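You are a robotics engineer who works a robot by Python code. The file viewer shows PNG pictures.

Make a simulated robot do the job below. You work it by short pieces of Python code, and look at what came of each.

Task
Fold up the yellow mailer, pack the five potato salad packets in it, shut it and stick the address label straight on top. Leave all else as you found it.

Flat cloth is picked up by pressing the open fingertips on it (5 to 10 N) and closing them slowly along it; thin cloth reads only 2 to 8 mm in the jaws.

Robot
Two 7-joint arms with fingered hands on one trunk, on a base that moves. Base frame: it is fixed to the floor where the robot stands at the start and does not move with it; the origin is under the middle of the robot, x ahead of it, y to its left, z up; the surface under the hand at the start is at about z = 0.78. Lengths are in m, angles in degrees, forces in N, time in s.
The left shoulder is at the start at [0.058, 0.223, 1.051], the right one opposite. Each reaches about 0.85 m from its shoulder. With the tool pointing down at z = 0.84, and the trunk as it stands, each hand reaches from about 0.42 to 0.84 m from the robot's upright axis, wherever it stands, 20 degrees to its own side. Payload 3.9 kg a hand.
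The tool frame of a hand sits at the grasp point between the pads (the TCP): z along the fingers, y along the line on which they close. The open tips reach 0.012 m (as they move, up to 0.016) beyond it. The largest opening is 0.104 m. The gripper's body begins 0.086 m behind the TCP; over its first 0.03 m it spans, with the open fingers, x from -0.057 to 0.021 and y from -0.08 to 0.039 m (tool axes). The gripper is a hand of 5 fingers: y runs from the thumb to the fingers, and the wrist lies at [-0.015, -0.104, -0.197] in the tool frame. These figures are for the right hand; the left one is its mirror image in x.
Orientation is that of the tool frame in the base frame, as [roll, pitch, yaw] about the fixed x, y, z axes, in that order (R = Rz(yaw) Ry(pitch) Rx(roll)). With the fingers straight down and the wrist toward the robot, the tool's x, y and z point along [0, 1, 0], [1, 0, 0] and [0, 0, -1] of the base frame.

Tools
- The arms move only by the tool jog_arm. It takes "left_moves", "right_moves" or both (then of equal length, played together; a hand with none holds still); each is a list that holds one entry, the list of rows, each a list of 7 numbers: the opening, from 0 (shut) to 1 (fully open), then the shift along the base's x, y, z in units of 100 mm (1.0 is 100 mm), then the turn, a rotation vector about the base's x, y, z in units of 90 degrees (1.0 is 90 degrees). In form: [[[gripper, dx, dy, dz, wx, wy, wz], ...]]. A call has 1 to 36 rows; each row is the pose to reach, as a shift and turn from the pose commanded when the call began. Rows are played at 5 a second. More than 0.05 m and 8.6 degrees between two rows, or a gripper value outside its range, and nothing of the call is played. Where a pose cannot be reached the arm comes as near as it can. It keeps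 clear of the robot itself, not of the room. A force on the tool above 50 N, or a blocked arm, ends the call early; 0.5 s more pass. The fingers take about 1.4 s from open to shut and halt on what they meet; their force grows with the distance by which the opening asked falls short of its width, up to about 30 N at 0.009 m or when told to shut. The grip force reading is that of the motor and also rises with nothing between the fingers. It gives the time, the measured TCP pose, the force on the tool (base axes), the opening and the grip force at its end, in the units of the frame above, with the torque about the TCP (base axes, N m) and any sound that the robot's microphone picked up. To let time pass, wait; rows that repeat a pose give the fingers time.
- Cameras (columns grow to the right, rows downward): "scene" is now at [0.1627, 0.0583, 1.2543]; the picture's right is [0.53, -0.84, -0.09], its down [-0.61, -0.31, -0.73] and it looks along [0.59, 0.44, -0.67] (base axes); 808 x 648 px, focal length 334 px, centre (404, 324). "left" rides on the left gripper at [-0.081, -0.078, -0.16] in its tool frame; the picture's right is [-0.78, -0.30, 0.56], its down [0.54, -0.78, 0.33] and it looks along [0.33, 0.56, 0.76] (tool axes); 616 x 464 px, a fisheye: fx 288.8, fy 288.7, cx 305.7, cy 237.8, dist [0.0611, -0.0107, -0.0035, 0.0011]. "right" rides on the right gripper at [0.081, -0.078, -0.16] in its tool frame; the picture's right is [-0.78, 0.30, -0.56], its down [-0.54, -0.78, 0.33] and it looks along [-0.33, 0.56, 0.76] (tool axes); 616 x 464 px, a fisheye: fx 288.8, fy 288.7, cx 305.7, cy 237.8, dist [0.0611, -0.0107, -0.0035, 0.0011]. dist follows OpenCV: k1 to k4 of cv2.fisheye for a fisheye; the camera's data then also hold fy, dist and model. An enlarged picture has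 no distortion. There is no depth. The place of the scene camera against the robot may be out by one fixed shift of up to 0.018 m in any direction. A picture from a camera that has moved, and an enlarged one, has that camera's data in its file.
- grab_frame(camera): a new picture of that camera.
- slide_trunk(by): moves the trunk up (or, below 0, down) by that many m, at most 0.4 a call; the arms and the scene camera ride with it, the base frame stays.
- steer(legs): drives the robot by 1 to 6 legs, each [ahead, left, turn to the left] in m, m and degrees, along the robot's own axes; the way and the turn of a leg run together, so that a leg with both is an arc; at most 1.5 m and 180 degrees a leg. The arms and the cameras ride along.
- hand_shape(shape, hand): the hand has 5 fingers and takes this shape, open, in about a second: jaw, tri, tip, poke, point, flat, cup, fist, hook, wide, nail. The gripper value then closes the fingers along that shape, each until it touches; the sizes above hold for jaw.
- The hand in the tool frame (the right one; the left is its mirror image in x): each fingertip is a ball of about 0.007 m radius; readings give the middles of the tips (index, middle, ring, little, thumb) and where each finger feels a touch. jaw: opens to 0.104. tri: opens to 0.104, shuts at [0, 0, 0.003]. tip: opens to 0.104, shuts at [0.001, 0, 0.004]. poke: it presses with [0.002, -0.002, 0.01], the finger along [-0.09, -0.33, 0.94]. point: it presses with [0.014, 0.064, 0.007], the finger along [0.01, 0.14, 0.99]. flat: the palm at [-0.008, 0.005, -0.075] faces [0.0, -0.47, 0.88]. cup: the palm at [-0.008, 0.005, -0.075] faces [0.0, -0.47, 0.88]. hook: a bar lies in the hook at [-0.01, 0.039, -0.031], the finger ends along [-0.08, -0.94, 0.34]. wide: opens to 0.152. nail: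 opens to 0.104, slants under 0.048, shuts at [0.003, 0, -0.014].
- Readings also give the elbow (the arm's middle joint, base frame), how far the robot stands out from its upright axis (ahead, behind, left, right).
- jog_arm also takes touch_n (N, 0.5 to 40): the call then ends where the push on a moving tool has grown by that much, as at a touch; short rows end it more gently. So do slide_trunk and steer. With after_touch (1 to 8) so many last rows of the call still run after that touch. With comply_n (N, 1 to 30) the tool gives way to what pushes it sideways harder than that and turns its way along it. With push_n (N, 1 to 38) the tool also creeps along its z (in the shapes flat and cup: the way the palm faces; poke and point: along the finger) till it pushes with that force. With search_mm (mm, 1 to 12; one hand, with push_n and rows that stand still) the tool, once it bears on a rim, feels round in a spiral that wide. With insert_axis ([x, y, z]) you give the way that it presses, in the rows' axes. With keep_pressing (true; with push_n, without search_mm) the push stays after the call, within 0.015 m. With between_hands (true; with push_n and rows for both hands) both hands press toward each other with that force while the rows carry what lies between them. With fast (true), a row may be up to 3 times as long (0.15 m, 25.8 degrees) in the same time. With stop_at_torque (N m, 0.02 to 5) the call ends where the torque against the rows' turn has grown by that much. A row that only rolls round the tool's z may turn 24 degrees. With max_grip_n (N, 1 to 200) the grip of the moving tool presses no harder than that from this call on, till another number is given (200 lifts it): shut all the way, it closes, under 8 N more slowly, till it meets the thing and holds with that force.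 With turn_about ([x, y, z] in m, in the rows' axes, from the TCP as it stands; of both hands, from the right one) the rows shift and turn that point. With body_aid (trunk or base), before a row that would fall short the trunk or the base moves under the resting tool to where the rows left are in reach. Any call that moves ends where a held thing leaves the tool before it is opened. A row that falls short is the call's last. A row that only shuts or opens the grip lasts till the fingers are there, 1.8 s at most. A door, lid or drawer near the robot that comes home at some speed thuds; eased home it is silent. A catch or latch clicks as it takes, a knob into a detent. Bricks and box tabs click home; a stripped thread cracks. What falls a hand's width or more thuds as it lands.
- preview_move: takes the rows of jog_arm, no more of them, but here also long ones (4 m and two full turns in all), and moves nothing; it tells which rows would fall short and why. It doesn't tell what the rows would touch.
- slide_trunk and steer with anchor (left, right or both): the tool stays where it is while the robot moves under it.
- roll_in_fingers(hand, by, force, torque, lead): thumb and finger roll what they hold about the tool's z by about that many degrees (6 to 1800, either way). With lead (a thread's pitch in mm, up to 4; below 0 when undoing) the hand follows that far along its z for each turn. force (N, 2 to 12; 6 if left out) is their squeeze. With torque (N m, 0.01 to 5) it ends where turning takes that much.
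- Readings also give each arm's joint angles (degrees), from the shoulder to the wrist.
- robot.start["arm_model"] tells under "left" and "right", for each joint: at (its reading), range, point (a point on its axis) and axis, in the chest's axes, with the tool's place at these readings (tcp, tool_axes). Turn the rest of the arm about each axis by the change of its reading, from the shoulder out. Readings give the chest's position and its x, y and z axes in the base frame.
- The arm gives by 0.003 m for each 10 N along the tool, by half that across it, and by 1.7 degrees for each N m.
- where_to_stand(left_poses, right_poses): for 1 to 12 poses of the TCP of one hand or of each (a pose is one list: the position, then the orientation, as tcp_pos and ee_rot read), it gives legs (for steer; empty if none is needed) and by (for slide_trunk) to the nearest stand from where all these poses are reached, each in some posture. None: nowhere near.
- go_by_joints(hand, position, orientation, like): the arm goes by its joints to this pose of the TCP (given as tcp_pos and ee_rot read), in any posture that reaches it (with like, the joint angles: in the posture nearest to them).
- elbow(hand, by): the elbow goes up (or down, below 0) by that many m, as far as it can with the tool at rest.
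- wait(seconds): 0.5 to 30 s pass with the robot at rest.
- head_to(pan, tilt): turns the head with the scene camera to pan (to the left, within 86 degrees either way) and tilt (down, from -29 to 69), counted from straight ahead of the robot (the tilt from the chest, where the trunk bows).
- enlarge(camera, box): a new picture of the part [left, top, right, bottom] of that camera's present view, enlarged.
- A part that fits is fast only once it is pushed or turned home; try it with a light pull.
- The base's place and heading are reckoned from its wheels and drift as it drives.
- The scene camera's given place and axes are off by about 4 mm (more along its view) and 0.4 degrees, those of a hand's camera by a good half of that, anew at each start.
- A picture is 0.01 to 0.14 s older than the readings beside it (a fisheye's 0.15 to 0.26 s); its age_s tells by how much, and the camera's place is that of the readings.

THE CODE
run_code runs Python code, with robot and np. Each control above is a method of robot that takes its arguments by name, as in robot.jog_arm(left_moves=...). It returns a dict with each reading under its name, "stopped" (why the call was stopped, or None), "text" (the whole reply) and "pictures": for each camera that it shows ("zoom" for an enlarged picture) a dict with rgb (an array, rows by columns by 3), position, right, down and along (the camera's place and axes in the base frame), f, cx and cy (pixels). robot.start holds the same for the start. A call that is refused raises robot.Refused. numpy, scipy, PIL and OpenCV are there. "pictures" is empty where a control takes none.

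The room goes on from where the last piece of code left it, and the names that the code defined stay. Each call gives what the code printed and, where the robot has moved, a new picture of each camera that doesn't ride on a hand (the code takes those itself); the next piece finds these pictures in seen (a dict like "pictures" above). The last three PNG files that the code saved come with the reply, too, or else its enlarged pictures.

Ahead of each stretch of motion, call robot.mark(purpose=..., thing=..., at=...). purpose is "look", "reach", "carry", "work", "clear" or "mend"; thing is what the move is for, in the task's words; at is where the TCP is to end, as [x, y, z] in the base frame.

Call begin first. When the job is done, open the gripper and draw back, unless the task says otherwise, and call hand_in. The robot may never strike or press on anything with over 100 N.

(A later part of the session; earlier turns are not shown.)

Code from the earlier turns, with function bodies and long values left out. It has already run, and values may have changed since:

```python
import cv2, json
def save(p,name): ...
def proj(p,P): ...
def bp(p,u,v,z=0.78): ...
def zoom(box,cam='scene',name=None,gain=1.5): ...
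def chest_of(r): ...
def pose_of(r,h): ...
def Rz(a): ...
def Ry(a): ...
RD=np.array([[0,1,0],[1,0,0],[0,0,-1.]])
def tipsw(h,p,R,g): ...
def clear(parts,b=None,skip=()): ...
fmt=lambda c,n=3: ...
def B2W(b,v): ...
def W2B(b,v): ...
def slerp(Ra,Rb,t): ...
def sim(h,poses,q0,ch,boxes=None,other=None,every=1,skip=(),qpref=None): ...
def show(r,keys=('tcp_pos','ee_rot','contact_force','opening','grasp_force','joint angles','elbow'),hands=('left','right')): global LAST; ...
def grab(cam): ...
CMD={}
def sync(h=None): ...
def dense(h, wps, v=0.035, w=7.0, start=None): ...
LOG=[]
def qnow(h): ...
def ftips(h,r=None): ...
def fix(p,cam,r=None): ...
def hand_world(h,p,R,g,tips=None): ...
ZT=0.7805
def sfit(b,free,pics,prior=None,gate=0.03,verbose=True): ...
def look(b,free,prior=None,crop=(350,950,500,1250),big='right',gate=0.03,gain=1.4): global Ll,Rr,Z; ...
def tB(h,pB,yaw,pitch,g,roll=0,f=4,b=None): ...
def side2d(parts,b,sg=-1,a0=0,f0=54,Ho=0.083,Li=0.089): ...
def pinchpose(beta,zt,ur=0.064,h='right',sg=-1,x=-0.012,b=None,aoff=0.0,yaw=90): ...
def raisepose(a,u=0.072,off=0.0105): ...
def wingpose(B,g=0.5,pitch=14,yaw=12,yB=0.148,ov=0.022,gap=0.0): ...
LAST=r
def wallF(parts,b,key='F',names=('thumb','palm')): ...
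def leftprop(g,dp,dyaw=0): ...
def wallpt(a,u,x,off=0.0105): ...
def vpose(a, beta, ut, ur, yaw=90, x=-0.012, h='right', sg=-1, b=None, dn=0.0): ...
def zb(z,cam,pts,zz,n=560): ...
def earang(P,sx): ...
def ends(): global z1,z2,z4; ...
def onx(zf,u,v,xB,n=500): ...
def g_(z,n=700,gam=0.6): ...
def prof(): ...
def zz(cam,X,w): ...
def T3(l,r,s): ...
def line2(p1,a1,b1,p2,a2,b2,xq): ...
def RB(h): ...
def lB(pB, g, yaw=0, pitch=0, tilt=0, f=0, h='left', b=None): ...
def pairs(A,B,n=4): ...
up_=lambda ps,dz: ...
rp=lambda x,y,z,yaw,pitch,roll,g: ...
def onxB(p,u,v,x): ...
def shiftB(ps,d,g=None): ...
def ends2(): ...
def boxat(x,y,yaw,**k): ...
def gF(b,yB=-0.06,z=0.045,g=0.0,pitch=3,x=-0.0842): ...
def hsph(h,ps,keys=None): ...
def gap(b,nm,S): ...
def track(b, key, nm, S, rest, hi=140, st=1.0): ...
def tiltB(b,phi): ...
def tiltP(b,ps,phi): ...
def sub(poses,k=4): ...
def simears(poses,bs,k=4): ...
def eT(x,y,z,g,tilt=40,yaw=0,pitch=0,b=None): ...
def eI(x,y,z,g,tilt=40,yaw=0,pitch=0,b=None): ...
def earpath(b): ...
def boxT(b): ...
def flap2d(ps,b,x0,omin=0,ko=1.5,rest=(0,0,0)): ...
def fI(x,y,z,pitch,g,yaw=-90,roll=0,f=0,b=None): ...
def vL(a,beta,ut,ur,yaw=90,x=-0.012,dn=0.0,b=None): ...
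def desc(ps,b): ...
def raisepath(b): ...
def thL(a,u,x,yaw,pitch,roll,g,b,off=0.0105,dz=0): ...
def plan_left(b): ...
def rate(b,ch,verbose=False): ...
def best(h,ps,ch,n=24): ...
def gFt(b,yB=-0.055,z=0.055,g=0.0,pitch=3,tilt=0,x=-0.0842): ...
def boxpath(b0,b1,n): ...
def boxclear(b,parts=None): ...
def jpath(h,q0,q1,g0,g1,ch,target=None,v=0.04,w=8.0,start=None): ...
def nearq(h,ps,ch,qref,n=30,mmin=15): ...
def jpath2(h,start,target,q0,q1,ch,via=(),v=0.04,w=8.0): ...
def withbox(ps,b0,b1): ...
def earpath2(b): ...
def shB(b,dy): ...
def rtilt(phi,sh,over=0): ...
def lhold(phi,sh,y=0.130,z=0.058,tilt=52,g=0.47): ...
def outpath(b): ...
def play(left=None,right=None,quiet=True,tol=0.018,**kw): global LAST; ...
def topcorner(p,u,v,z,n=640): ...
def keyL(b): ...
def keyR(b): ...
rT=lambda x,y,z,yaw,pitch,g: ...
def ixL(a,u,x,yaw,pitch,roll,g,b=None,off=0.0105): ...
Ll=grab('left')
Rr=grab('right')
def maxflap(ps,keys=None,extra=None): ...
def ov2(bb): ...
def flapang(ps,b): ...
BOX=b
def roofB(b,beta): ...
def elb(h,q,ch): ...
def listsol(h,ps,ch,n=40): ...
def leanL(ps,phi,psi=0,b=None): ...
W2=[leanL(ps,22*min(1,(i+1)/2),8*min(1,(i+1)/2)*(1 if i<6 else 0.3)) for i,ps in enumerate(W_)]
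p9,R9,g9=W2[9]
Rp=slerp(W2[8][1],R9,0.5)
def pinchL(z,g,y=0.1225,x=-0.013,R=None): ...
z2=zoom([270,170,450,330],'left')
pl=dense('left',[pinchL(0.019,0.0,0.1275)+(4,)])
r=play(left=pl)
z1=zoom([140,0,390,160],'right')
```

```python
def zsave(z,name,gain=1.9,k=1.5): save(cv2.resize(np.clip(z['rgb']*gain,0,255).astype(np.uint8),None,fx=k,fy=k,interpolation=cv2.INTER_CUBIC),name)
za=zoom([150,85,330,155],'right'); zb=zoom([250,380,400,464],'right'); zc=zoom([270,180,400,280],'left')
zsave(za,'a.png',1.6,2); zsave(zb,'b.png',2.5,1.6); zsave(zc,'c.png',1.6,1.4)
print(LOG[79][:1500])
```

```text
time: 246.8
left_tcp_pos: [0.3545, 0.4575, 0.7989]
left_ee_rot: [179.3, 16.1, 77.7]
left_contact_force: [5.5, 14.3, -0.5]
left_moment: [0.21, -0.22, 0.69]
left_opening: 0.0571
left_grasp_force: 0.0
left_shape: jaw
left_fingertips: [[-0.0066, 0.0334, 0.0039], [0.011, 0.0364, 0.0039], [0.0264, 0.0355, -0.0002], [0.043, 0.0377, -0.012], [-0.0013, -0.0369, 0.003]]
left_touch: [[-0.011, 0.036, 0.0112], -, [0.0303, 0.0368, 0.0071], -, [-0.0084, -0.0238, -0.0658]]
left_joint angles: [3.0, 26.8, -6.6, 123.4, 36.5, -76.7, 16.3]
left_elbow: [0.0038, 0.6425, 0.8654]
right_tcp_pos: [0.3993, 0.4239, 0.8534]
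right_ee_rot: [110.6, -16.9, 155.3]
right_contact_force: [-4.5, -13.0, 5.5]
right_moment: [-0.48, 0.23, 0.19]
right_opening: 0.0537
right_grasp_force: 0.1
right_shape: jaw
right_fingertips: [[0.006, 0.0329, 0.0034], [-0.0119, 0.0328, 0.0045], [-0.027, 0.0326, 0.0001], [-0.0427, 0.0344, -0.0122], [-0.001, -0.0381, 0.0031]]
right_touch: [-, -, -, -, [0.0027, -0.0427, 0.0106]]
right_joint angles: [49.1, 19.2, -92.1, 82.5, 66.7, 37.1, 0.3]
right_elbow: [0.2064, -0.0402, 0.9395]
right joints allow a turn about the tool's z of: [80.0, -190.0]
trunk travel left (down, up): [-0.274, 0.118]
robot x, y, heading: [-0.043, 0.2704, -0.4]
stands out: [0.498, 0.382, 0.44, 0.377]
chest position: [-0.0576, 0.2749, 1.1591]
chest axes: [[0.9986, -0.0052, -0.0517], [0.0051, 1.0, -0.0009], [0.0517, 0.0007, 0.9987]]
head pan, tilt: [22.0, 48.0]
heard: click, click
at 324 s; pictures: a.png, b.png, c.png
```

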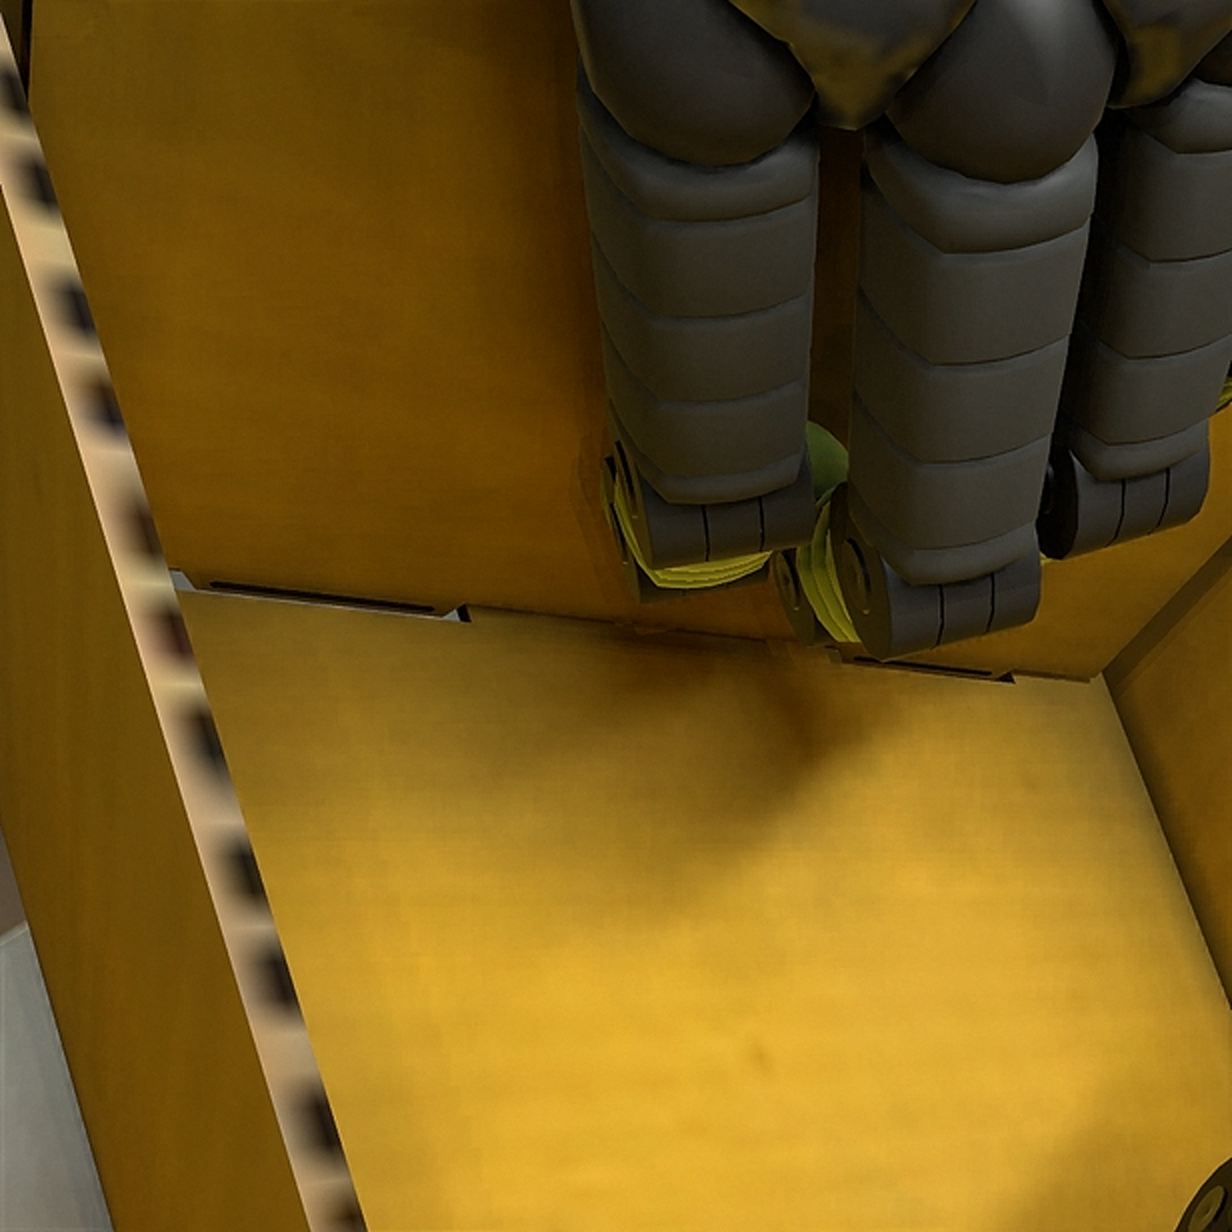

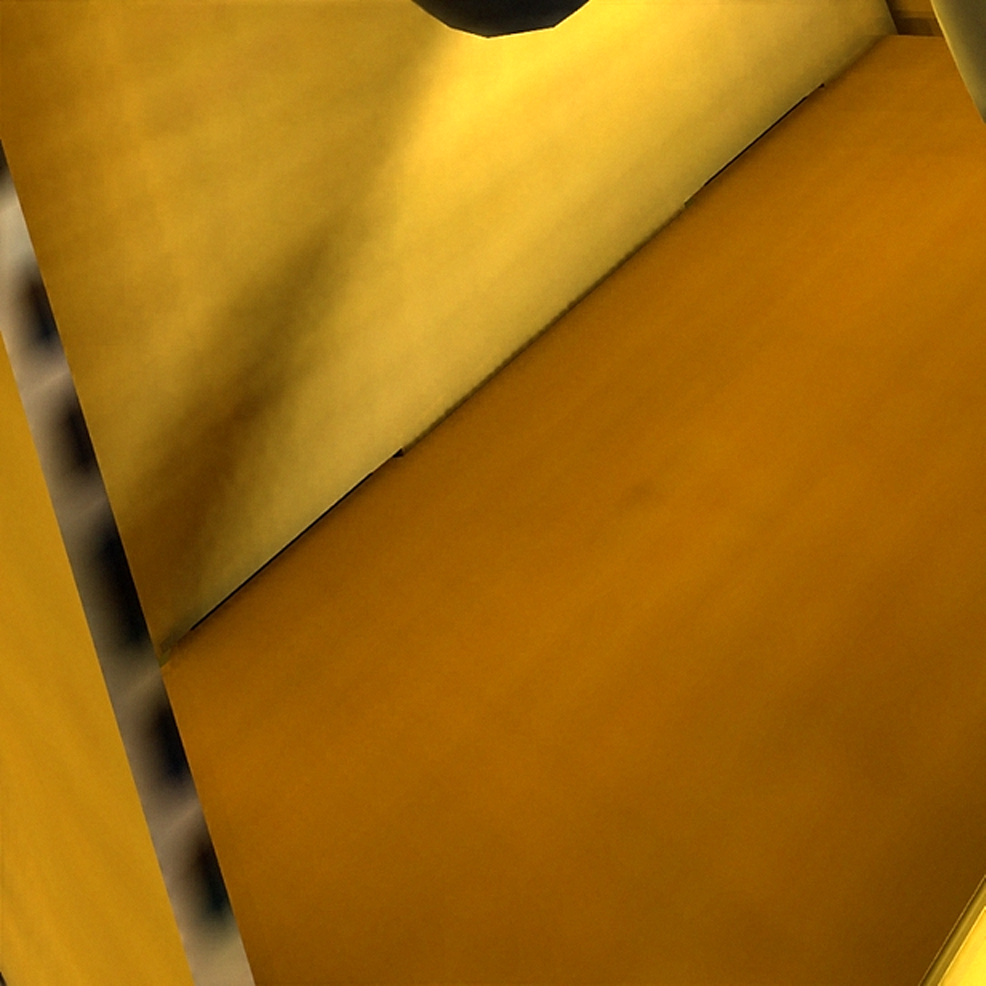

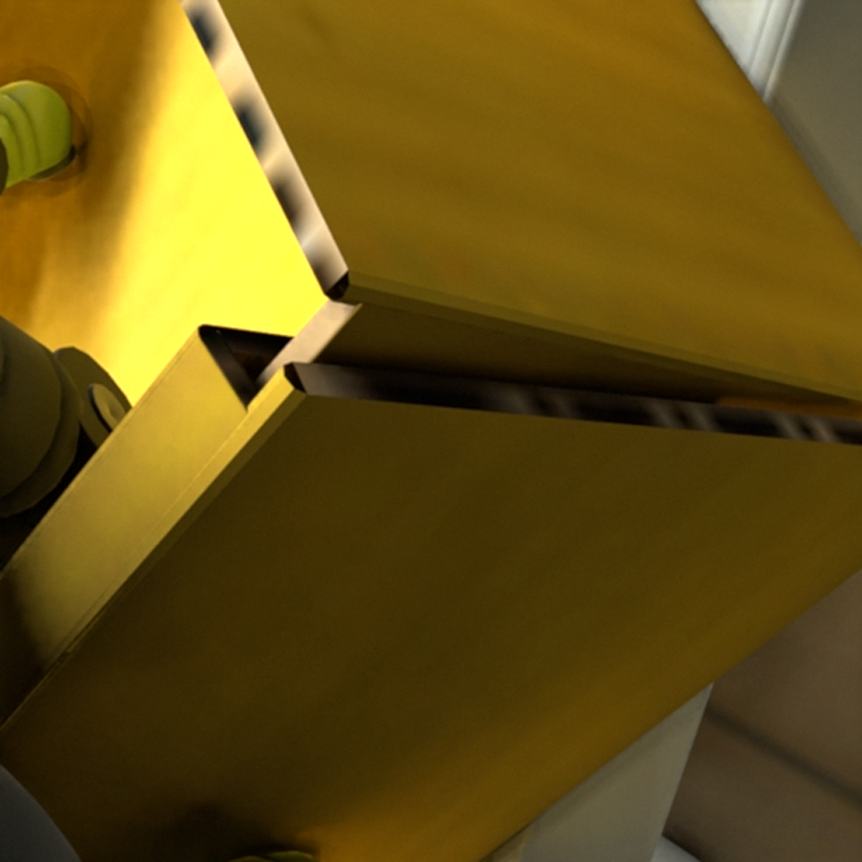

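```python
for z in (0.030,0.024,0.018,0.014):
    ps=pinchL(z,0.09,0.1245); parts=hand_world('left',*ps); print(z,fmt(clear(parts,dict(BOX,sL=88,iL=92),('FL','BL','oL','iL')),4))
pl=dense('left',[pinchL(0.019,0.0,0.1270)+(2,),pinchL(0.008,0.0,0.1270)+(4,)])
robot.mark(purpose='work',thing='left side wall of the yellow mailer, tabs into slots',at=pl[-1][0].round(3).tolist())
r=play(left=pl,max_grip_n=10); show(r)
print([l for l in r['text'].split('\n') if 'hear' in l])
zr=robot.enlarge(camera='right',box=[150,85,330,155]); print([l for l in zr['text'].split('\n') if 'hear' in l])
b=look(BOX,None,crop=(250,850,750,1500),big='right')
zsave(zr['pictures']['zoom'],'b.png',1.6,1.8)
```

```text
0.03 idx/sL:9 thumb/sL:12 mid/sL:13 palm/sL:13
0.024 idx/sL:7 palm/sL:8 idx/base:9 thumb/sL:9
0.018 idx/base:3 palm/sL:3 thumb/sL:5 idx/sL:6
0.014 idx/base:-1 palm/sL:-0 idx/table:2 thumb/sL:4
  [left is [1. 0. 6.] mm off its aim]
t 325.1 stopped: None
  left tcp_pos [0.3715, 0.485, 0.7972] ee_rot [-173.9, -22.1, 60.5] contact [-0.4, 1.4, 9.9] opening 0.0141 grasp_f 9.8 joint a [38.6, 21.9, -55.3, 108.5, 17.8, -81.2, 4.5] elbow [0.0475, 0.6557, 0.9113]
  right tcp_pos [0.5046, 0.4134, 0.7946] ee_rot [-179.2, 0.7, -165.2] contact [-0.4, -4.8, 20.9] opening 0.0425 grasp_f 0.1 joint a [78.7, 21.4, -95.5, 58.4, 116.6, -51.6, -61.9] elbow [0.3754, 0.0794, 1.0786]
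  > left_touch: [[-0.0062, 0.0075, 0.0053], [0.0112, 0.0045, 0.0045], [0.028, 0.0051, 0.0], -, [0.0036, -0.004, 0.0014]]
  > right_touch: [[0.0098, 0.0286, 0.0125], [-0.0069, 0.0272, 0.0116], -, -, -]
  > left joints allow a turn about the tool's z of: [200.0, -100.0]
  > heard: click, click
['heard: click, click']
[]
left [[-0.016, 0.117, 0.01], [-0.001, 0.115, 0.014], [0.014, 0.115, 0.024], [0.022, 0.114, 0.042], [-0.01, 0.136, 0.015]]
right [[0.008, -0.001, 0.007], [0.02, -0.013, 0.007], [0.032, -0.023, 0.01], [0.042, -0.033, 0.023], [-0.028, -0.045, 0.008]]
at 325 s; pictures: scene, a.png, b.png
```

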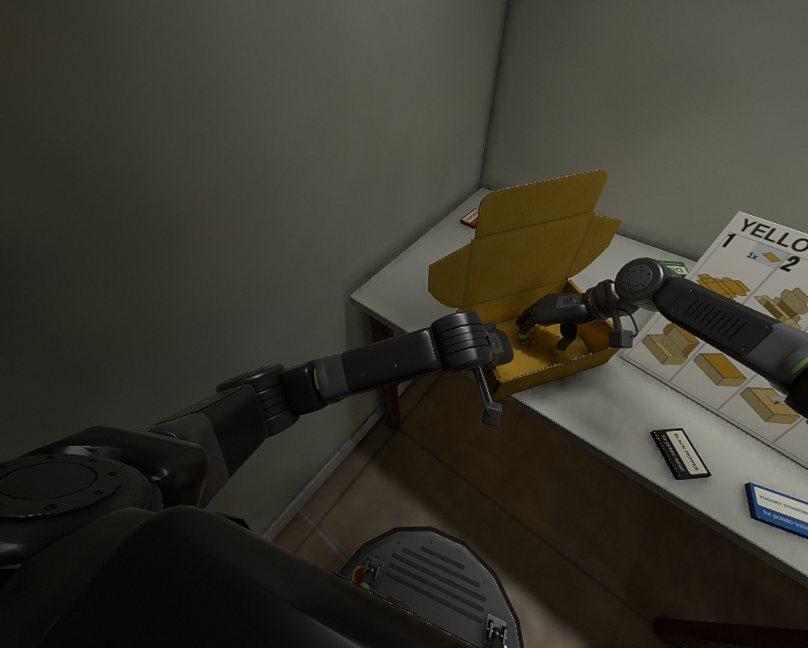

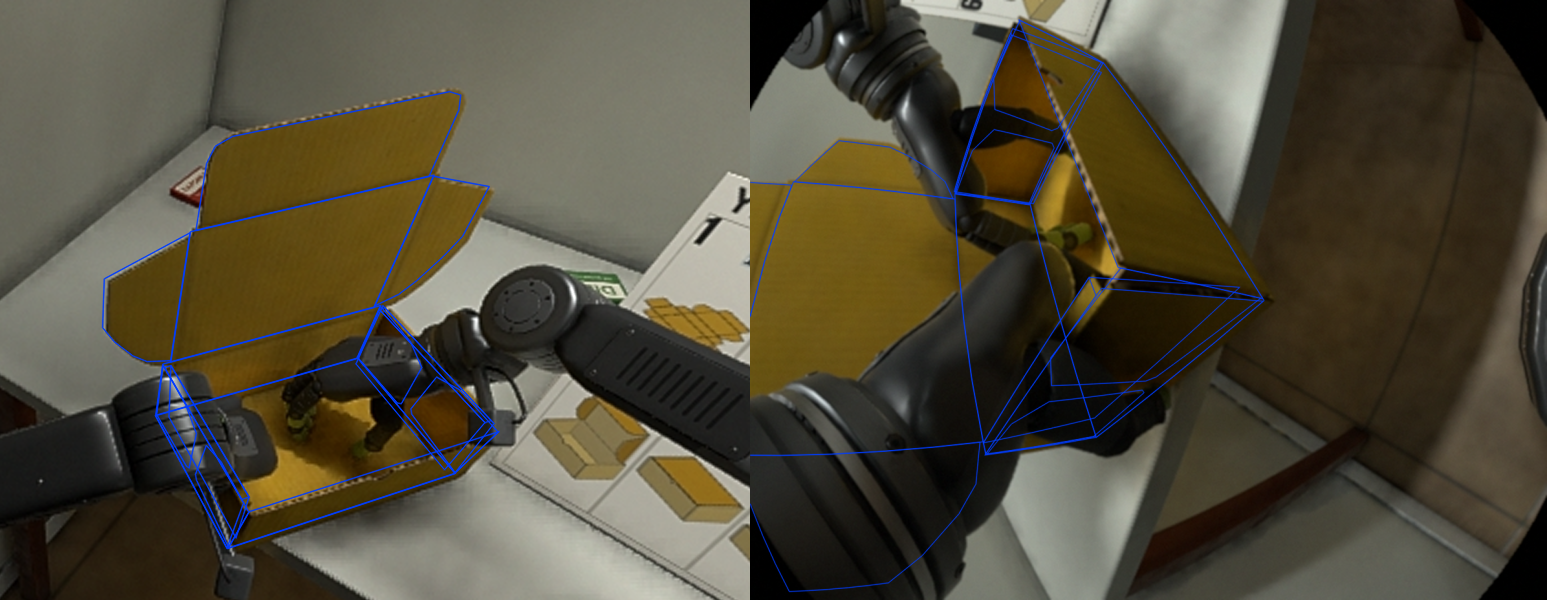

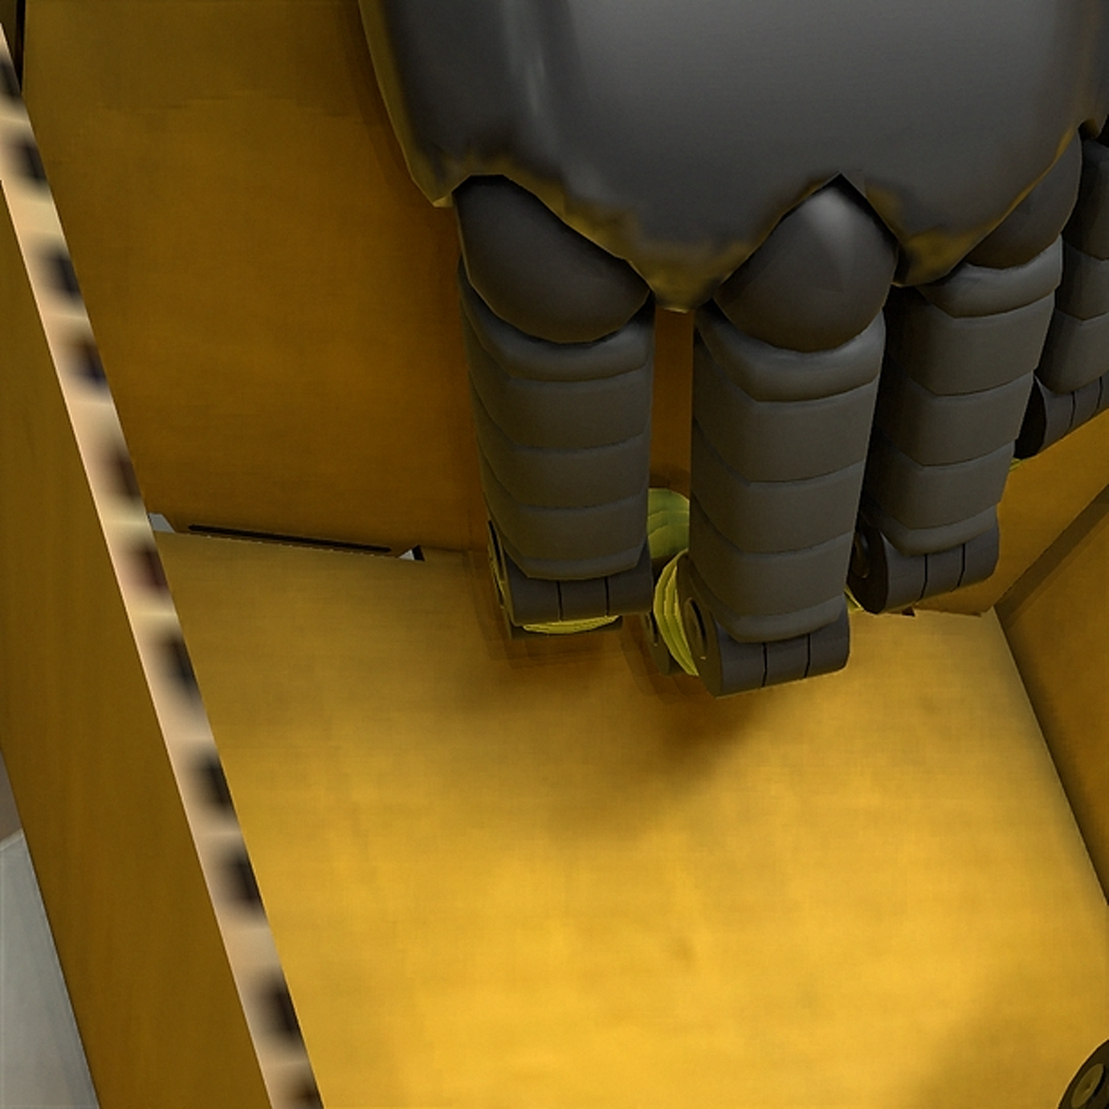

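```python
BOX.update(oL=90,sL=90,iL=90,FL=90,BL=90)
z1=zoom([620,400,808,560],'scene'); zsave(z1,'a.png',1.4,1.3)
```

```text
at 325 s; pictures: a.png
```

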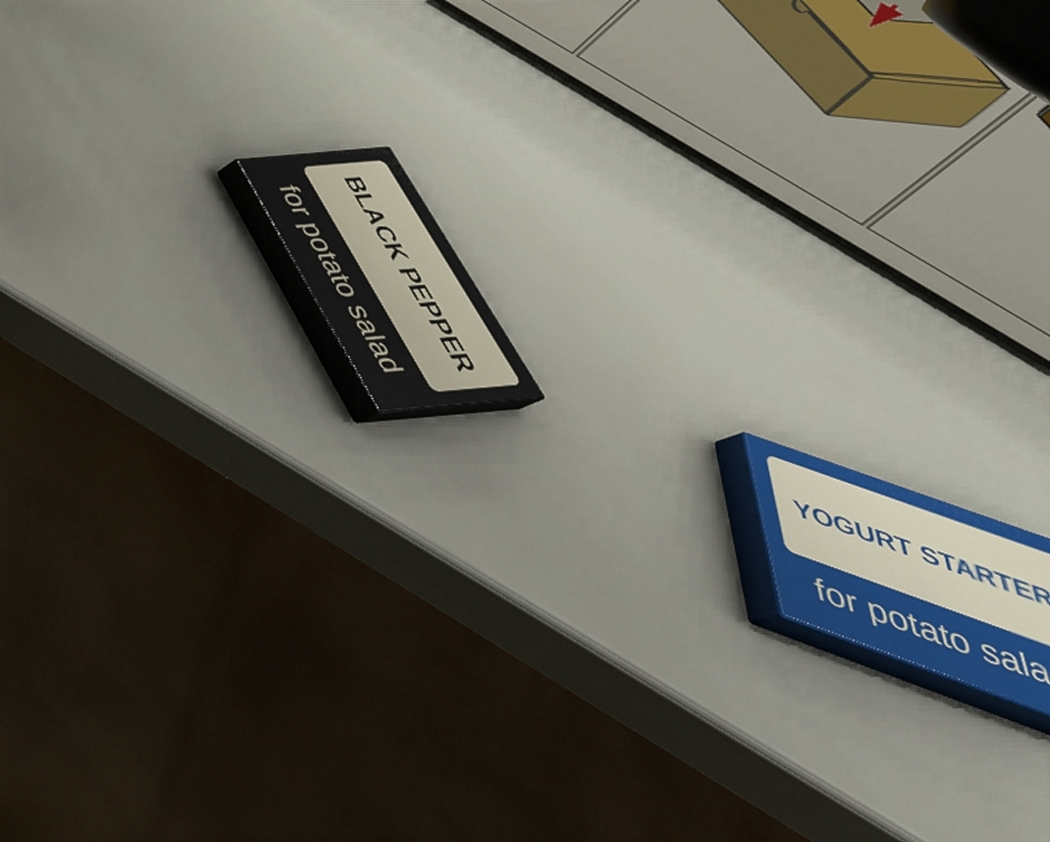

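```python
def pk(p,pts,k=1.0,z=0.7925):
    X=np.array([bp(p,u/k,v/k,z) for u,v in pts]); c=X.mean(0)
    e=[np.linalg.norm(X[(i+1)%4]-X[i]) for i in range(4)]
    a=(X[1]-X[0]+X[2]-X[3])/2; b_=(X[3]-X[0]+X[2]-X[1])/2
    lg,sh=(a,b_) if np.linalg.norm(a)>np.linalg.norm(b_) else (b_,a)
    y1=(np.degrees(np.arctan2(lg[1],lg[0]))-90+90)%180-90; y2=(np.degrees(np.arctan2(sh[1],sh[0]))+90)%180-90
    print('centre',np.round(c,4),'edges',np.round(e,4),'short-axis heading %.1f / %.1f'%(y1,y2)); return c,(y1+y2)/2
zf=fix(z1,'scene')
PEP=pk(zf,[(238,160),(389,148),(543,397),(380,411)],1.3)
print(np.round([bp(zf,u/1.3,v/1.3,0.7925) for u,v in [(744,433),(783,614)]],4))
# height from the near corner's upright edge
for z_ in (0.789,0.7915,0.794): 
    Xt=bp(zf,238/1.3,160/1.3,z_); Xb=bp(zf,218/1.3,174/1.3,ZT); print(z_,np.round(Xt-Xb,4))
print(np.round(bp(zf,0,288/1.3,ZT),4),np.round(bp(zf,915/1.3,838/1.3,ZT),4))
```

```text
centre [0.4565 0.1339 0.7925] edges [0.05   0.0763 0.0496 0.0764] short-axis heading -44.0 / -44.1
[[0.4748 0.0437 0.7925]
 [0.4274 0.0272 0.7925]]
0.789 [ 0.0026 -0.001   0.0085]
0.7915 [ 0.0007 -0.0002  0.011 ]
0.794 [-0.0013  0.0005  0.0135]
[0.3819 0.2179 0.7805] [ 0.3974 -0.014   0.7805]
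at 325 s; pictures: none, as the robot has not moved
```

```python
BOX=sfit(dict(BOX,F=85),['x','y','yaw','lid'],[Ll,Rr],gate=0.02,prior={'lid':3})
ch=chest_of(LAST)
def topg(h,c,hd,z,g,pitch=0,dx=0.0):
    # jaw from above, closing along heading hd; the point c lies dx toward the little finger from the TCP
    R=Rz(hd)@Ry(-pitch)@RD; s=1 if h=='right' else -1
    return (np.array([c[0],c[1],z])+s*dx*R[:,0],R,g)
pR,RR0=pose_of(LAST,'right')
wr=[(pR+[0,0,0.004],RR0,0.47,1),(pR+[0,0,0.035],RR0,0.50,1),(pR+[-0.002,-0.002,0.075],RR0,0.55,1),(pR+[-0.008,-0.02,0.105],Rz(-7)@RR0,0.62,1),
    topg('right',(0.47,0.29),80,0.905,0.8),topg('right',PEP[0],46,0.86,1.0,dx=0.006)]
sync('right'); pr=dense('right',wr,v=0.04,w=8); print(len(pr))
Q=sim('right',pr,qnow('right'),ch,BOX,every=2,skip=('base',))
B1=dict(BOX,x=0.527,y=0.463,yaw=75)
pL,RL0=pose_of(LAST,'left'); ps0=(pL+[0,0,0.001],RL0,0.0)
n=10; bs=[dict(BOX,**{k:BOX[k]+(B1[k]-BOX[k])*t for k in ('x','y','yaw')}) for t in np.linspace(0.1,1,n)]
pl=[ps0]*4+[withbox(ps0,BOX,b_) for b_ in bs]
Q=sim('left',pl,qnow('left'),ch,[BOX]*4+bs,every=3,skip=('base','oL','iL','sL','FL','BL'))
```

```text
sfit {'x': '0.4849±0.7', 'y': '0.4349±0.5', 'yaw': '60.3±0.3', 'lid': '2.0±0.7'} n [192, 516] med 4.8 in2mm 35%
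12
0 [0.505 0.413 0.799] e0 [ 79  21 -96  58 117 -52 -62] m44 | mid/table:7 idx/table:7 thumb/table:9 ring/table:11
2 [0.503 0.411 0.87 ] e0 [ 86  25 -95  65 117 -55 -55] m47 | lit/lid:28 ring/lid:37 lit/B:38 thumb/F:42
4 [0.488 0.359 0.901] e0 [  93   38 -101   85  110  -47  -33] m46 | thumb/F:29 idx/F:59 thumb/iR:61 thumb/sR:61
6 [0.47  0.29  0.905] e0 [  98   52 -106  101  100  -41  -16] m41 | mid/F:30 idx/F:30 ring/F:35 lit/F:53
8 [0.463 0.229 0.887] e0 [ 100   62 -112  111   85  -37    4] m33 | ring/F:41 mid/F:41 idx/F:43 ring/FR:45
10 [0.456 0.168 0.869] e0 [  99   72 -115  118   69  -37   21] m26 | mid/table:77 idx/table:78 thumb/table:79 ring/table:81
11 [0.452 0.138 0.86 ] e0 [  98   77 -115  120   62  -37   29] m24 | mid/table:68 idx/table:69 thumb/table:70 ring/table:72
0 [0.372 0.485 0.798] e0 [ 39  22 -55 108  18 -81   4] m34 | idx/table:4 thumb/table:8 mid/table:10 ring/table:20
3 [0.372 0.485 0.798] e0 [ 39  22 -55 108  18 -81   4] m34 | idx/table:4 thumb/table:8 mid/table:10 ring/table:20
6 [0.381 0.485 0.798] e0 [ 39  20 -55 106  15 -83   7] m32 | idx/table:4 thumb/table:8 mid/table:10 ring/table:20
9 [0.39  0.484 0.798] e0 [ 40  17 -55 103  13 -85  10] m30 | idx/table:4 thumb/table:8 mid/table:10 ring/table:20
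12 [0.401 0.483 0.798] e0 [ 41  14 -55 100  10 -86  13] m29 | idx/table:4 thumb/table:8 mid/table:10 ring/table:20
13 [0.405 0.483 0.798] e0 [ 41  14 -54  99  10 -87  14] m28 | idx/table:4 thumb/table:8 mid/table:10 ring/table:20
at 325 s; pictures: none, as the robot has not moved
```

```python
robot.mark(purpose='carry',thing='yellow mailer, fully onto the table',at=pl[-1][0].round(3).tolist())
r=play(left=pl,right=pr,max_grip_n=30); show(r)
b=look(B1,['x','y','yaw','lid'],crop=(250,850,750,1500),big='right')
```

```text
[right is [ -0.   1. -13.] mm off its aim]
t 329.2 stopped: None
  left tcp_pos [0.4059, 0.483, 0.7991] ee_rot [-174.0, -21.7, 75.3] contact [0.1, -0.6, 0.8] opening 0.0101 grasp_f 21.6 joint a [40.6, 13.7, -54.2, 99.2, 9.6, -86.7, 14.4] elbow [0.077, 0.6195, 0.9123]
  right tcp_pos [0.4522, 0.1389, 0.8472] ee_rot [-178.7, -0.5, 136.4] contact [0.2, 0.2, 0.4] opening 0.1006 grasp_f 0.1 joint a [93.5, 76.7, -113.2, 118.6, 62.4, -36.9, 28.0] elbow [0.2541, -0.1889, 1.1502]
  > left_touch: [[-0.0068, 0.0058, 0.0034], [0.0109, 0.0057, 0.0034], [0.0274, 0.0058, 0.0013], [0.0426, 0.0045, -0.0128], [0.0018, -0.0035, 0.0006]]
  > left joints allow a turn about the tool's z of: [140.0, -90.0]
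  > right joints allow a turn about the tool's z of: [140.0, -190.0]
sfit {'x': '0.5284±0.8', 'y': '0.4605±0.4', 'yaw': '74.9±0.2', 'lid': '1.4±0.5'} n [164, 242, 126] med 1.1 in2mm 66%
left [[-0.015, 0.114, 0.01], [0.001, 0.113, 0.016], [0.015, 0.113, 0.025], [0.025, 0.112, 0.043], [-0.01, 0.132, 0.016]]
right [[-0.276, -0.032, 0.06], [-0.283, -0.048, 0.059], [-0.291, -0.063, 0.063], [-0.302, -0.073, 0.079], [-0.383, 0.018, 0.065]]
at 329 s; pictures: scene, a.png, b.png
```

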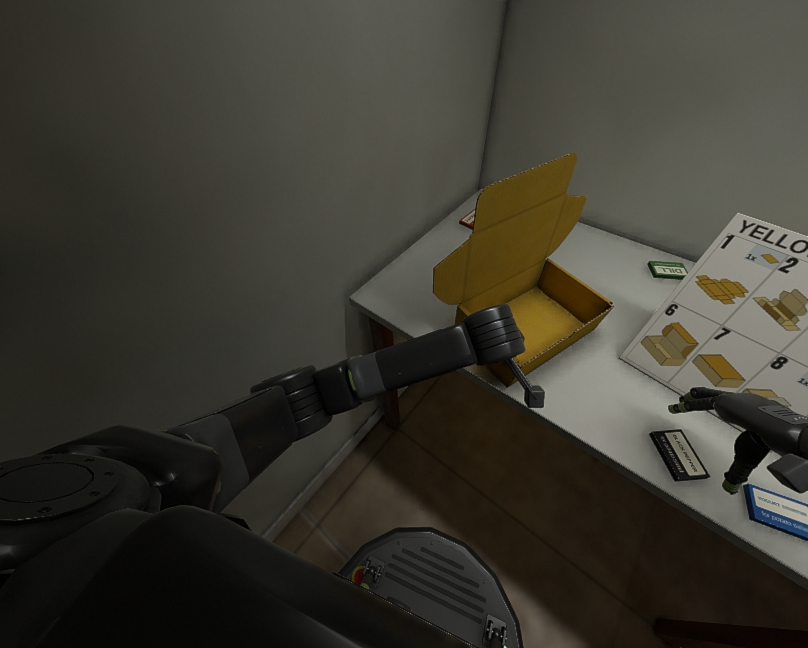

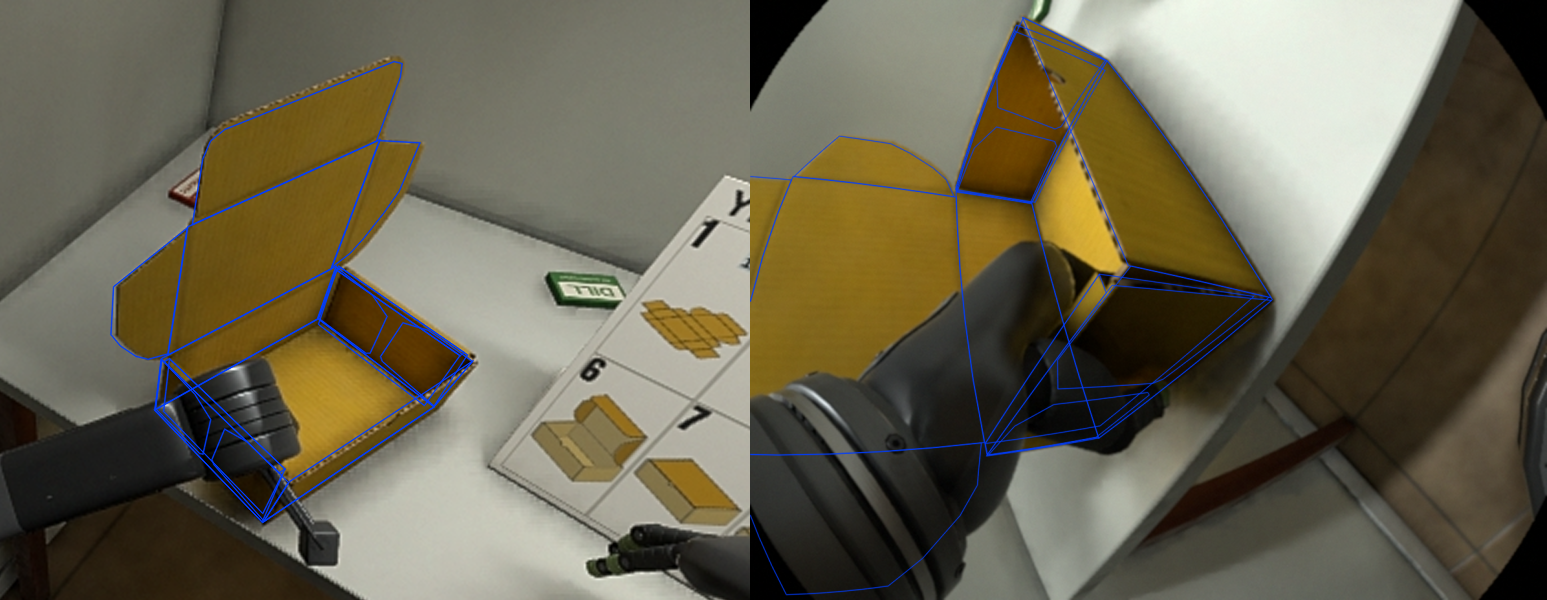

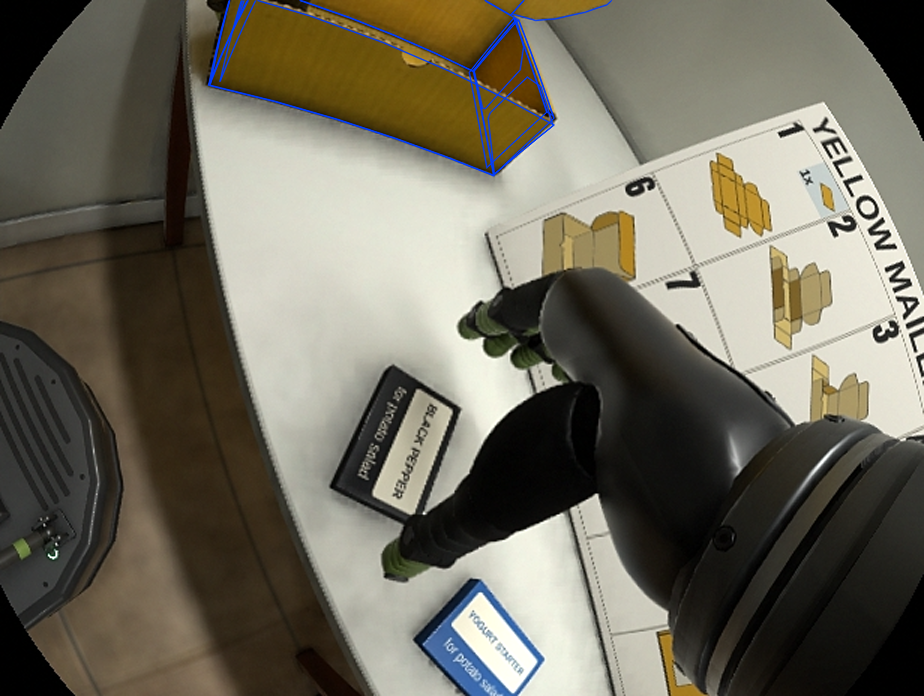

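```python
BOX=b; sync('right')
def zf_(box,cam): return fix(zoom(box,cam),cam)
def drawpk(p,c,hd,gain=1.2,k=1.5,dims=(0.050,0.076),z=0.7925,im=None):
    if im is None: im=cv2.resize(np.clip(p['rgb']*gain,0,255).astype(np.uint8),None,fx=k,fy=k,interpolation=cv2.INTER_CUBIC)
    X=np.array([np.r_[c[:2],z]+Rz(hd)@[sx*dims[0]/2,sy*dims[1]/2,0] for sx,sy in ((1,1),(1,-1),(-1,-1),(-1,1))])
    uv=(proj(p,X)+0.5)*k-0.5; cv2.polylines(im,[np.round(uv*16).astype(np.int32)],True,(255,0,255),1,cv2.LINE_AA,4); return im
zr=zf_([190,230,400,464],'right')
im=drawpk(zr,PEP[0],PEP[1]); 
yc=np.array([0.4748,0.0437,0])/2+np.array([0.4274,0.0272,0])/2+Rz(19.2)@[0,-0.038,0]; print(yc)
save(drawpk(zr,yc,19.2,im=im),'a.png')
```

```text
[ 0.4636 -0.0004  0.    ]
at 329 s; pictures: a.png
```

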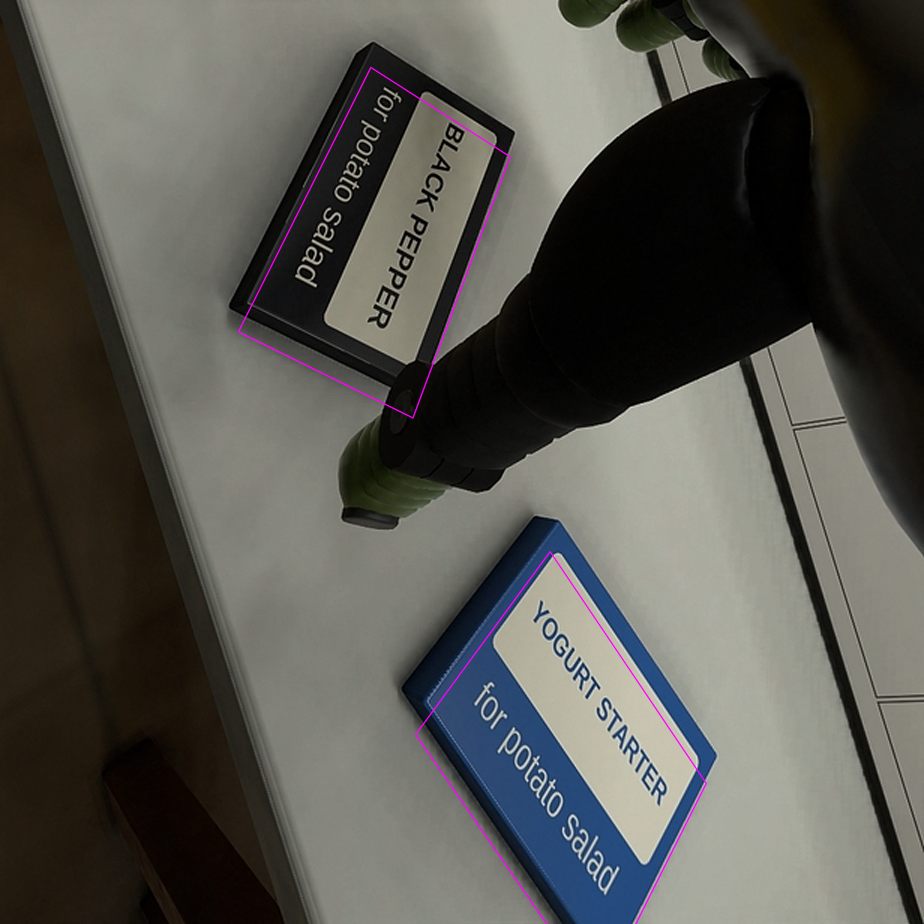

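```python
def pk3(p,a,o,b,k=1.5,z=0.7925):
    A,O,B_=[bp(p,(u+0.5)/k-0.5,(v+0.5)/k-0.5,z) for u,v in (a,o,b)]   # o: corner, a: along the short side, b: along the long side
    s=A-O; l=B_-O; h1=(np.degrees(np.arctan2(s[1],s[0]))+90)%180-90; h2=(np.degrees(np.arctan2(l[1],l[0])))%180-90
    c=(A+B_)/2; print('centre',np.round(c,4),'sides %.4f %.4f'%(np.linalg.norm(s),np.linalg.norm(l)),'heading %.1f %.1f'%(h1,h2)); return c,(h1+h2)/2
PEP=pk3(zr,(515,131),(373,43),(249,303)); YOG=pk3(zr,(425,705),(560,520),(717,755))
for z_ in (0.7905,0.7925,0.7945): print(z_,np.round(bp(zr,425/1.5,705/1.5,z_)-bp(zr,402/1.5,690/1.5,ZT),4))
ch=chest_of(LAST)
gp=topg('right',PEP[0],PEP[1]+90,ZT+0.0135,0.92,dx=0.006)
print(np.round(tipsw('right',*gp),4)); print(np.round(tipsw('right',gp[0],gp[1],0.73),4))
pr=dense('right',[(gp[0]+[0,0,0.02],gp[1],0.95),gp+(2,)],v=0.03)
Q=sim('right',pr,qnow('right'),ch,BOX)
# left: let go, lift out, come to rest in front of the left shoulder
pL,RL0,_=CMD['left']
wl=[(pL,RL0,0.25,1),(pL+[0,0,0.03],RL0,0.40,1),(pL+[-0.003,0,0.07],RL0,0.45,1),(pL+[-0.015,0.0,0.10],RL0,0.5,1),(np.array([0.30,0.50,0.92]),Rz(10)@Ry(-25)@RD,0.7)]
pl=dense('left',wl,v=0.04,w=8)
Q=sim('left',pl,qnow('left'),ch,BOX,skip=('base','FL','BL'))
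```

```text
centre [0.4609 0.1399 0.7925] sides 0.0512 0.0762 heading -42.5 -42.7
centre [0.4688 0.003  0.7925] sides 0.0521 0.0781 heading 19.8 19.1
0.7905 [ 0.0005 -0.001   0.01  ]
0.7925 [-0.0003 -0.      0.012 ]
0.7945 [-0.0011  0.001   0.014 ]
[[0.489  0.1886 0.7909]
 [0.5018 0.1768 0.79  ]
 [0.5149 0.1661 0.794 ]
 [0.5242 0.154  0.8124]
 [0.4187 0.1029 0.7919]]
[[0.4824 0.1813 0.7907]
 [0.4951 0.1696 0.79  ]
 [0.5081 0.159  0.794 ]
 [0.518  0.1476 0.8111]
 [0.4254 0.1101 0.7917]]
0 [0.454 0.141 0.831] e0 [  91   75 -114  117   58  -34   31] m27 | mid/table:38 idx/table:39 thumb/table:41 ring/table:42
1 [0.457 0.144 0.814] e0 [  89   74 -114  116   54  -32   33] m28 | mid/table:22 idx/table:23 thumb/table:24 ring/table:26
2 [0.457 0.144 0.804] e0 [  87   73 -115  115   52  -30   35] m29 | mid/table:12 idx/table:13 thumb/table:14 ring/table:16
3 [0.457 0.144 0.794] e0 [  86   72 -115  114   50  -29   36] m30 | mid/table:2 idx/table:3 thumb/table:4 ring/table:6
0 [0.405 0.483 0.798] e0 [ 41  14 -54  99   9 -87  14] m28 | palm/iL:1 palm/sL:1 idx/table:3 palm/oL:4
1 [0.405 0.483 0.828] e0 [ 43  13 -53 102  11 -91  14] m24 | mid/iL:13 idx/iL:13 ring/iL:14 lit/iL:16
2 [0.402 0.483 0.868] e0 [ 46  13 -51 105  14 -97  13] m18 | mid/iL:13 mid/sL:13 idx/iL:13 idx/sL:13
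3 [0.39  0.483 0.898] e0 [  48   13  -50  109   16 -103   13] m12 | idx/iL:19 idx/sL:19 idx/oL:23 mid/iL:24
4 [0.375 0.486 0.902] e0 [  44   16  -48  116   13 -101   17] m14 | idx/sL:23 idx/iL:23 idx/oL:24 mid/sL:29
5 [0.36  0.488 0.905] e0 [ 39  18 -46 123  11 -99  22] m16 | idx/oL:31 idx/sL:31 idx/iL:33 mid/oL:36
6 [0.345 0.491 0.909] e0 [ 35  21 -44 128   7 -96  26] m16 | idx/oL:43 idx/sL:43 idx/iL:46 mid/oL:47
7 [0.33  0.494 0.913] e0 [ 30  23 -43 134   3 -93  31] m10 | lit/wL:48 idx/oL:56 idx/sL:56 ring/wL:58
8 [0.315 0.497 0.916] e0 [ 24  26 -41 138  -1 -89  36] m6 | lit/wL:47 ring/wL:57 idx/oL:71 idx/sL:71
9 [0.3  0.5  0.92] e0 [ 18  28 -40 142  -6 -84  41] m2 | lit/wL:53 ring/wL:57 mid/wL:70 idx/wL:86
at 329 s; pictures: none, as the robot has not moved
```

```python
gp=topg('right',PEP[0],PEP[1]+90,ZT+0.012,0.92,dx=0.006)
Rl=Rz(15)@Ry(-38)@RD
wl=[(pL,RL0,0.25,1),(pL+[0,0,0.03],RL0,0.40,1),(pL+[-0.002,0,0.07],RL0,0.45,1),(pL+[-0.005,-0.003,0.11],slerp(RL0,Rl,0.1),0.5,1),(np.array([0.385,0.475,0.99]),slerp(RL0,Rl,0.5),0.55),(np.array([0.36,0.50,1.06]),slerp(RL0,Rl,0.9),0.6),(np.array([0.36,0.57,1.075]),Rl,0.7),(np.array([0.39,0.66,1.07]),Rl,0.75)]
pl=dense('left',wl,v=0.04,w=8); print(len(pl))
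Q=sim('left',pl,qnow('left'),ch,BOX,skip=('base','FL','BL')); print([np.round(elb('left',q,ch),2).tolist() for q in Q[::3]])
```

```text
15
0 [0.405 0.483 0.798] e0 [ 41  14 -54  99   9 -87  14] m28 | palm/iL:1 palm/sL:1 idx/table:3 palm/oL:4
1 [0.405 0.483 0.828] e0 [ 43  13 -53 102  11 -91  14] m24 | mid/iL:13 idx/iL:13 ring/iL:14 lit/iL:16
2 [0.403 0.483 0.868] e0 [ 46  13 -51 105  14 -97  13] m18 | mid/iL:14 mid/sL:14 idx/iL:14 idx/sL:14
3 [0.4   0.48  0.908] e0 [  47   13  -49  110   13 -100   15] m15 | idx/iL:36 idx/sL:36 idx/oL:40 mid/iL:40
4 [0.395 0.478 0.935] e0 [  47   13  -47  116   11 -101   19] m14 | lit/lid:55 lit/wL:56 idx/iL:63 idx/sL:63
5 [0.39  0.477 0.963] e0 [  46   13  -45  121    8 -102   23] m13 | lit/lid:56 lit/wL:56 lit/tuck:59 ring/lid:64
6 [0.385 0.475 0.99 ] e0 [  46   13  -44  125    5 -102   26] m13 | lit/wL:57 lit/lid:57 lit/tuck:58 ring/lid:65
7 [0.377 0.483 1.013] e0 [  45   14  -42  130    3 -102   29] m13 | lit/tuck:56 ring/tuck:60 ring/wL:60 lit/wL:60
8 [0.368 0.492 1.037] e0 [  44   15  -40  135    0 -102   32] m9 | ring/tuck:58 lit/tuck:58 ring/wL:66 ring/lid:66
9 [0.36 0.5  1.06] e0 [  43   16  -39  138   -3 -101   35] m6 | ring/tuck:59 mid/tuck:65 lit/tuck:67 idx/tuck:76
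10 [0.36  0.535 1.068] e0 [ 41  20 -33 139   1 -96  35] m5 | mid/tuck:45 ring/tuck:49 idx/tuck:49 lit/tuck:67
11 [0.36  0.57  1.075] e0 [ 39  25 -26 139   5 -91  35] m5 | idx/tuck:41 mid/tuck:48 ring/tuck:61 thumb/wL:64
12 [0.37  0.6   1.073] e0 [ 38  28 -22 136  10 -85  33] m8 | idx/tuck:43 thumb/wL:51 mid/tuck:58 ring/tuck:74
13 [0.38  0.63  1.072] e0 [ 37  31 -18 132  14 -80  32] m12 | thumb/wL:53 idx/tuck:62 fore/wall:64 upper/wall:64
14 [0.39 0.66 1.07] e0 [ 36  34 -16 127  18 -75  30] m17 | fore/wall:53 upper/wall:53 thumb/wL:68 idx/tuck:88
[[0.08, 0.62, 0.91], [0.11, 0.62, 0.94], [0.1, 0.62, 0.94], [0.08, 0.64, 0.93], [0.02, 0.69, 0.93]]
at 329 s; pictures: none, as the robot has not moved
```

```python
pl=dense('left',wl[:5]+[(np.array([0.368,0.505,1.055]),slerp(RL0,Rl,0.8),0.6)],v=0.045,w=8)
pr=dense('right',[(gp[0]+[0,0,0.022],gp[1],0.95,1),gp+(2,)]); pr+=[(gp[0],gp[1],0.60)]
pr+= [pr[-1]]*(len(pl)-len(pr)); print(len(pl))
robot.mark(purpose='reach',thing='black pepper packet',at=gp[0].round(3).tolist())
r=play(left=pl,right=pr,max_grip_n=12); show(r)
Rr=grab('right'); save(np.clip(Rr['rgb']*1.2,0,255).astype(np.uint8),'a.png')
print(np.round(ftips('right'),4))
```

```text
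9
t 331.5 stopped: None
  left tcp_pos [0.3679, 0.5058, 1.0559] ee_rot [149.8, -5.9, 100.7] contact [-0.7, 0.1, -0.2] opening 0.062 grasp_f 0.0 joint a [46.4, 14.8, -36.9, 135.5, 1.8, -103.6, 30.7] elbow [0.096, 0.6408, 0.9331]
  right tcp_pos [0.4558, 0.143, 0.7929] ee_rot [-180.0, 0.3, 137.2] contact [-0.5, -0.6, 0.2] opening 0.0747 grasp_f 12.0 joint a [88.9, 72.7, -117.8, 114.7, 49.5, -29.0, 37.4] elbow [0.2666, -0.1772, 1.139]
  > right_touch: [[0.0066, 0.039, 0.0039], [-0.0109, 0.0381, 0.004], [-0.0272, 0.0383, 0.0002], -, [0.0002, -0.0385, 0.0032]]
  > left joints allow a turn about the tool's z of: [250.0, -50.0]
  > right joints allow a turn about the tool's z of: [140.0, 0.0]
[[0.4799 0.1777 0.7892]
 [0.4932 0.1666 0.7893]
 [0.5056 0.1563 0.7929]
 [0.5125 0.1425 0.8037]
 [0.4256 0.1109 0.7897]]
at 332 s; pictures: scene, a.png
```

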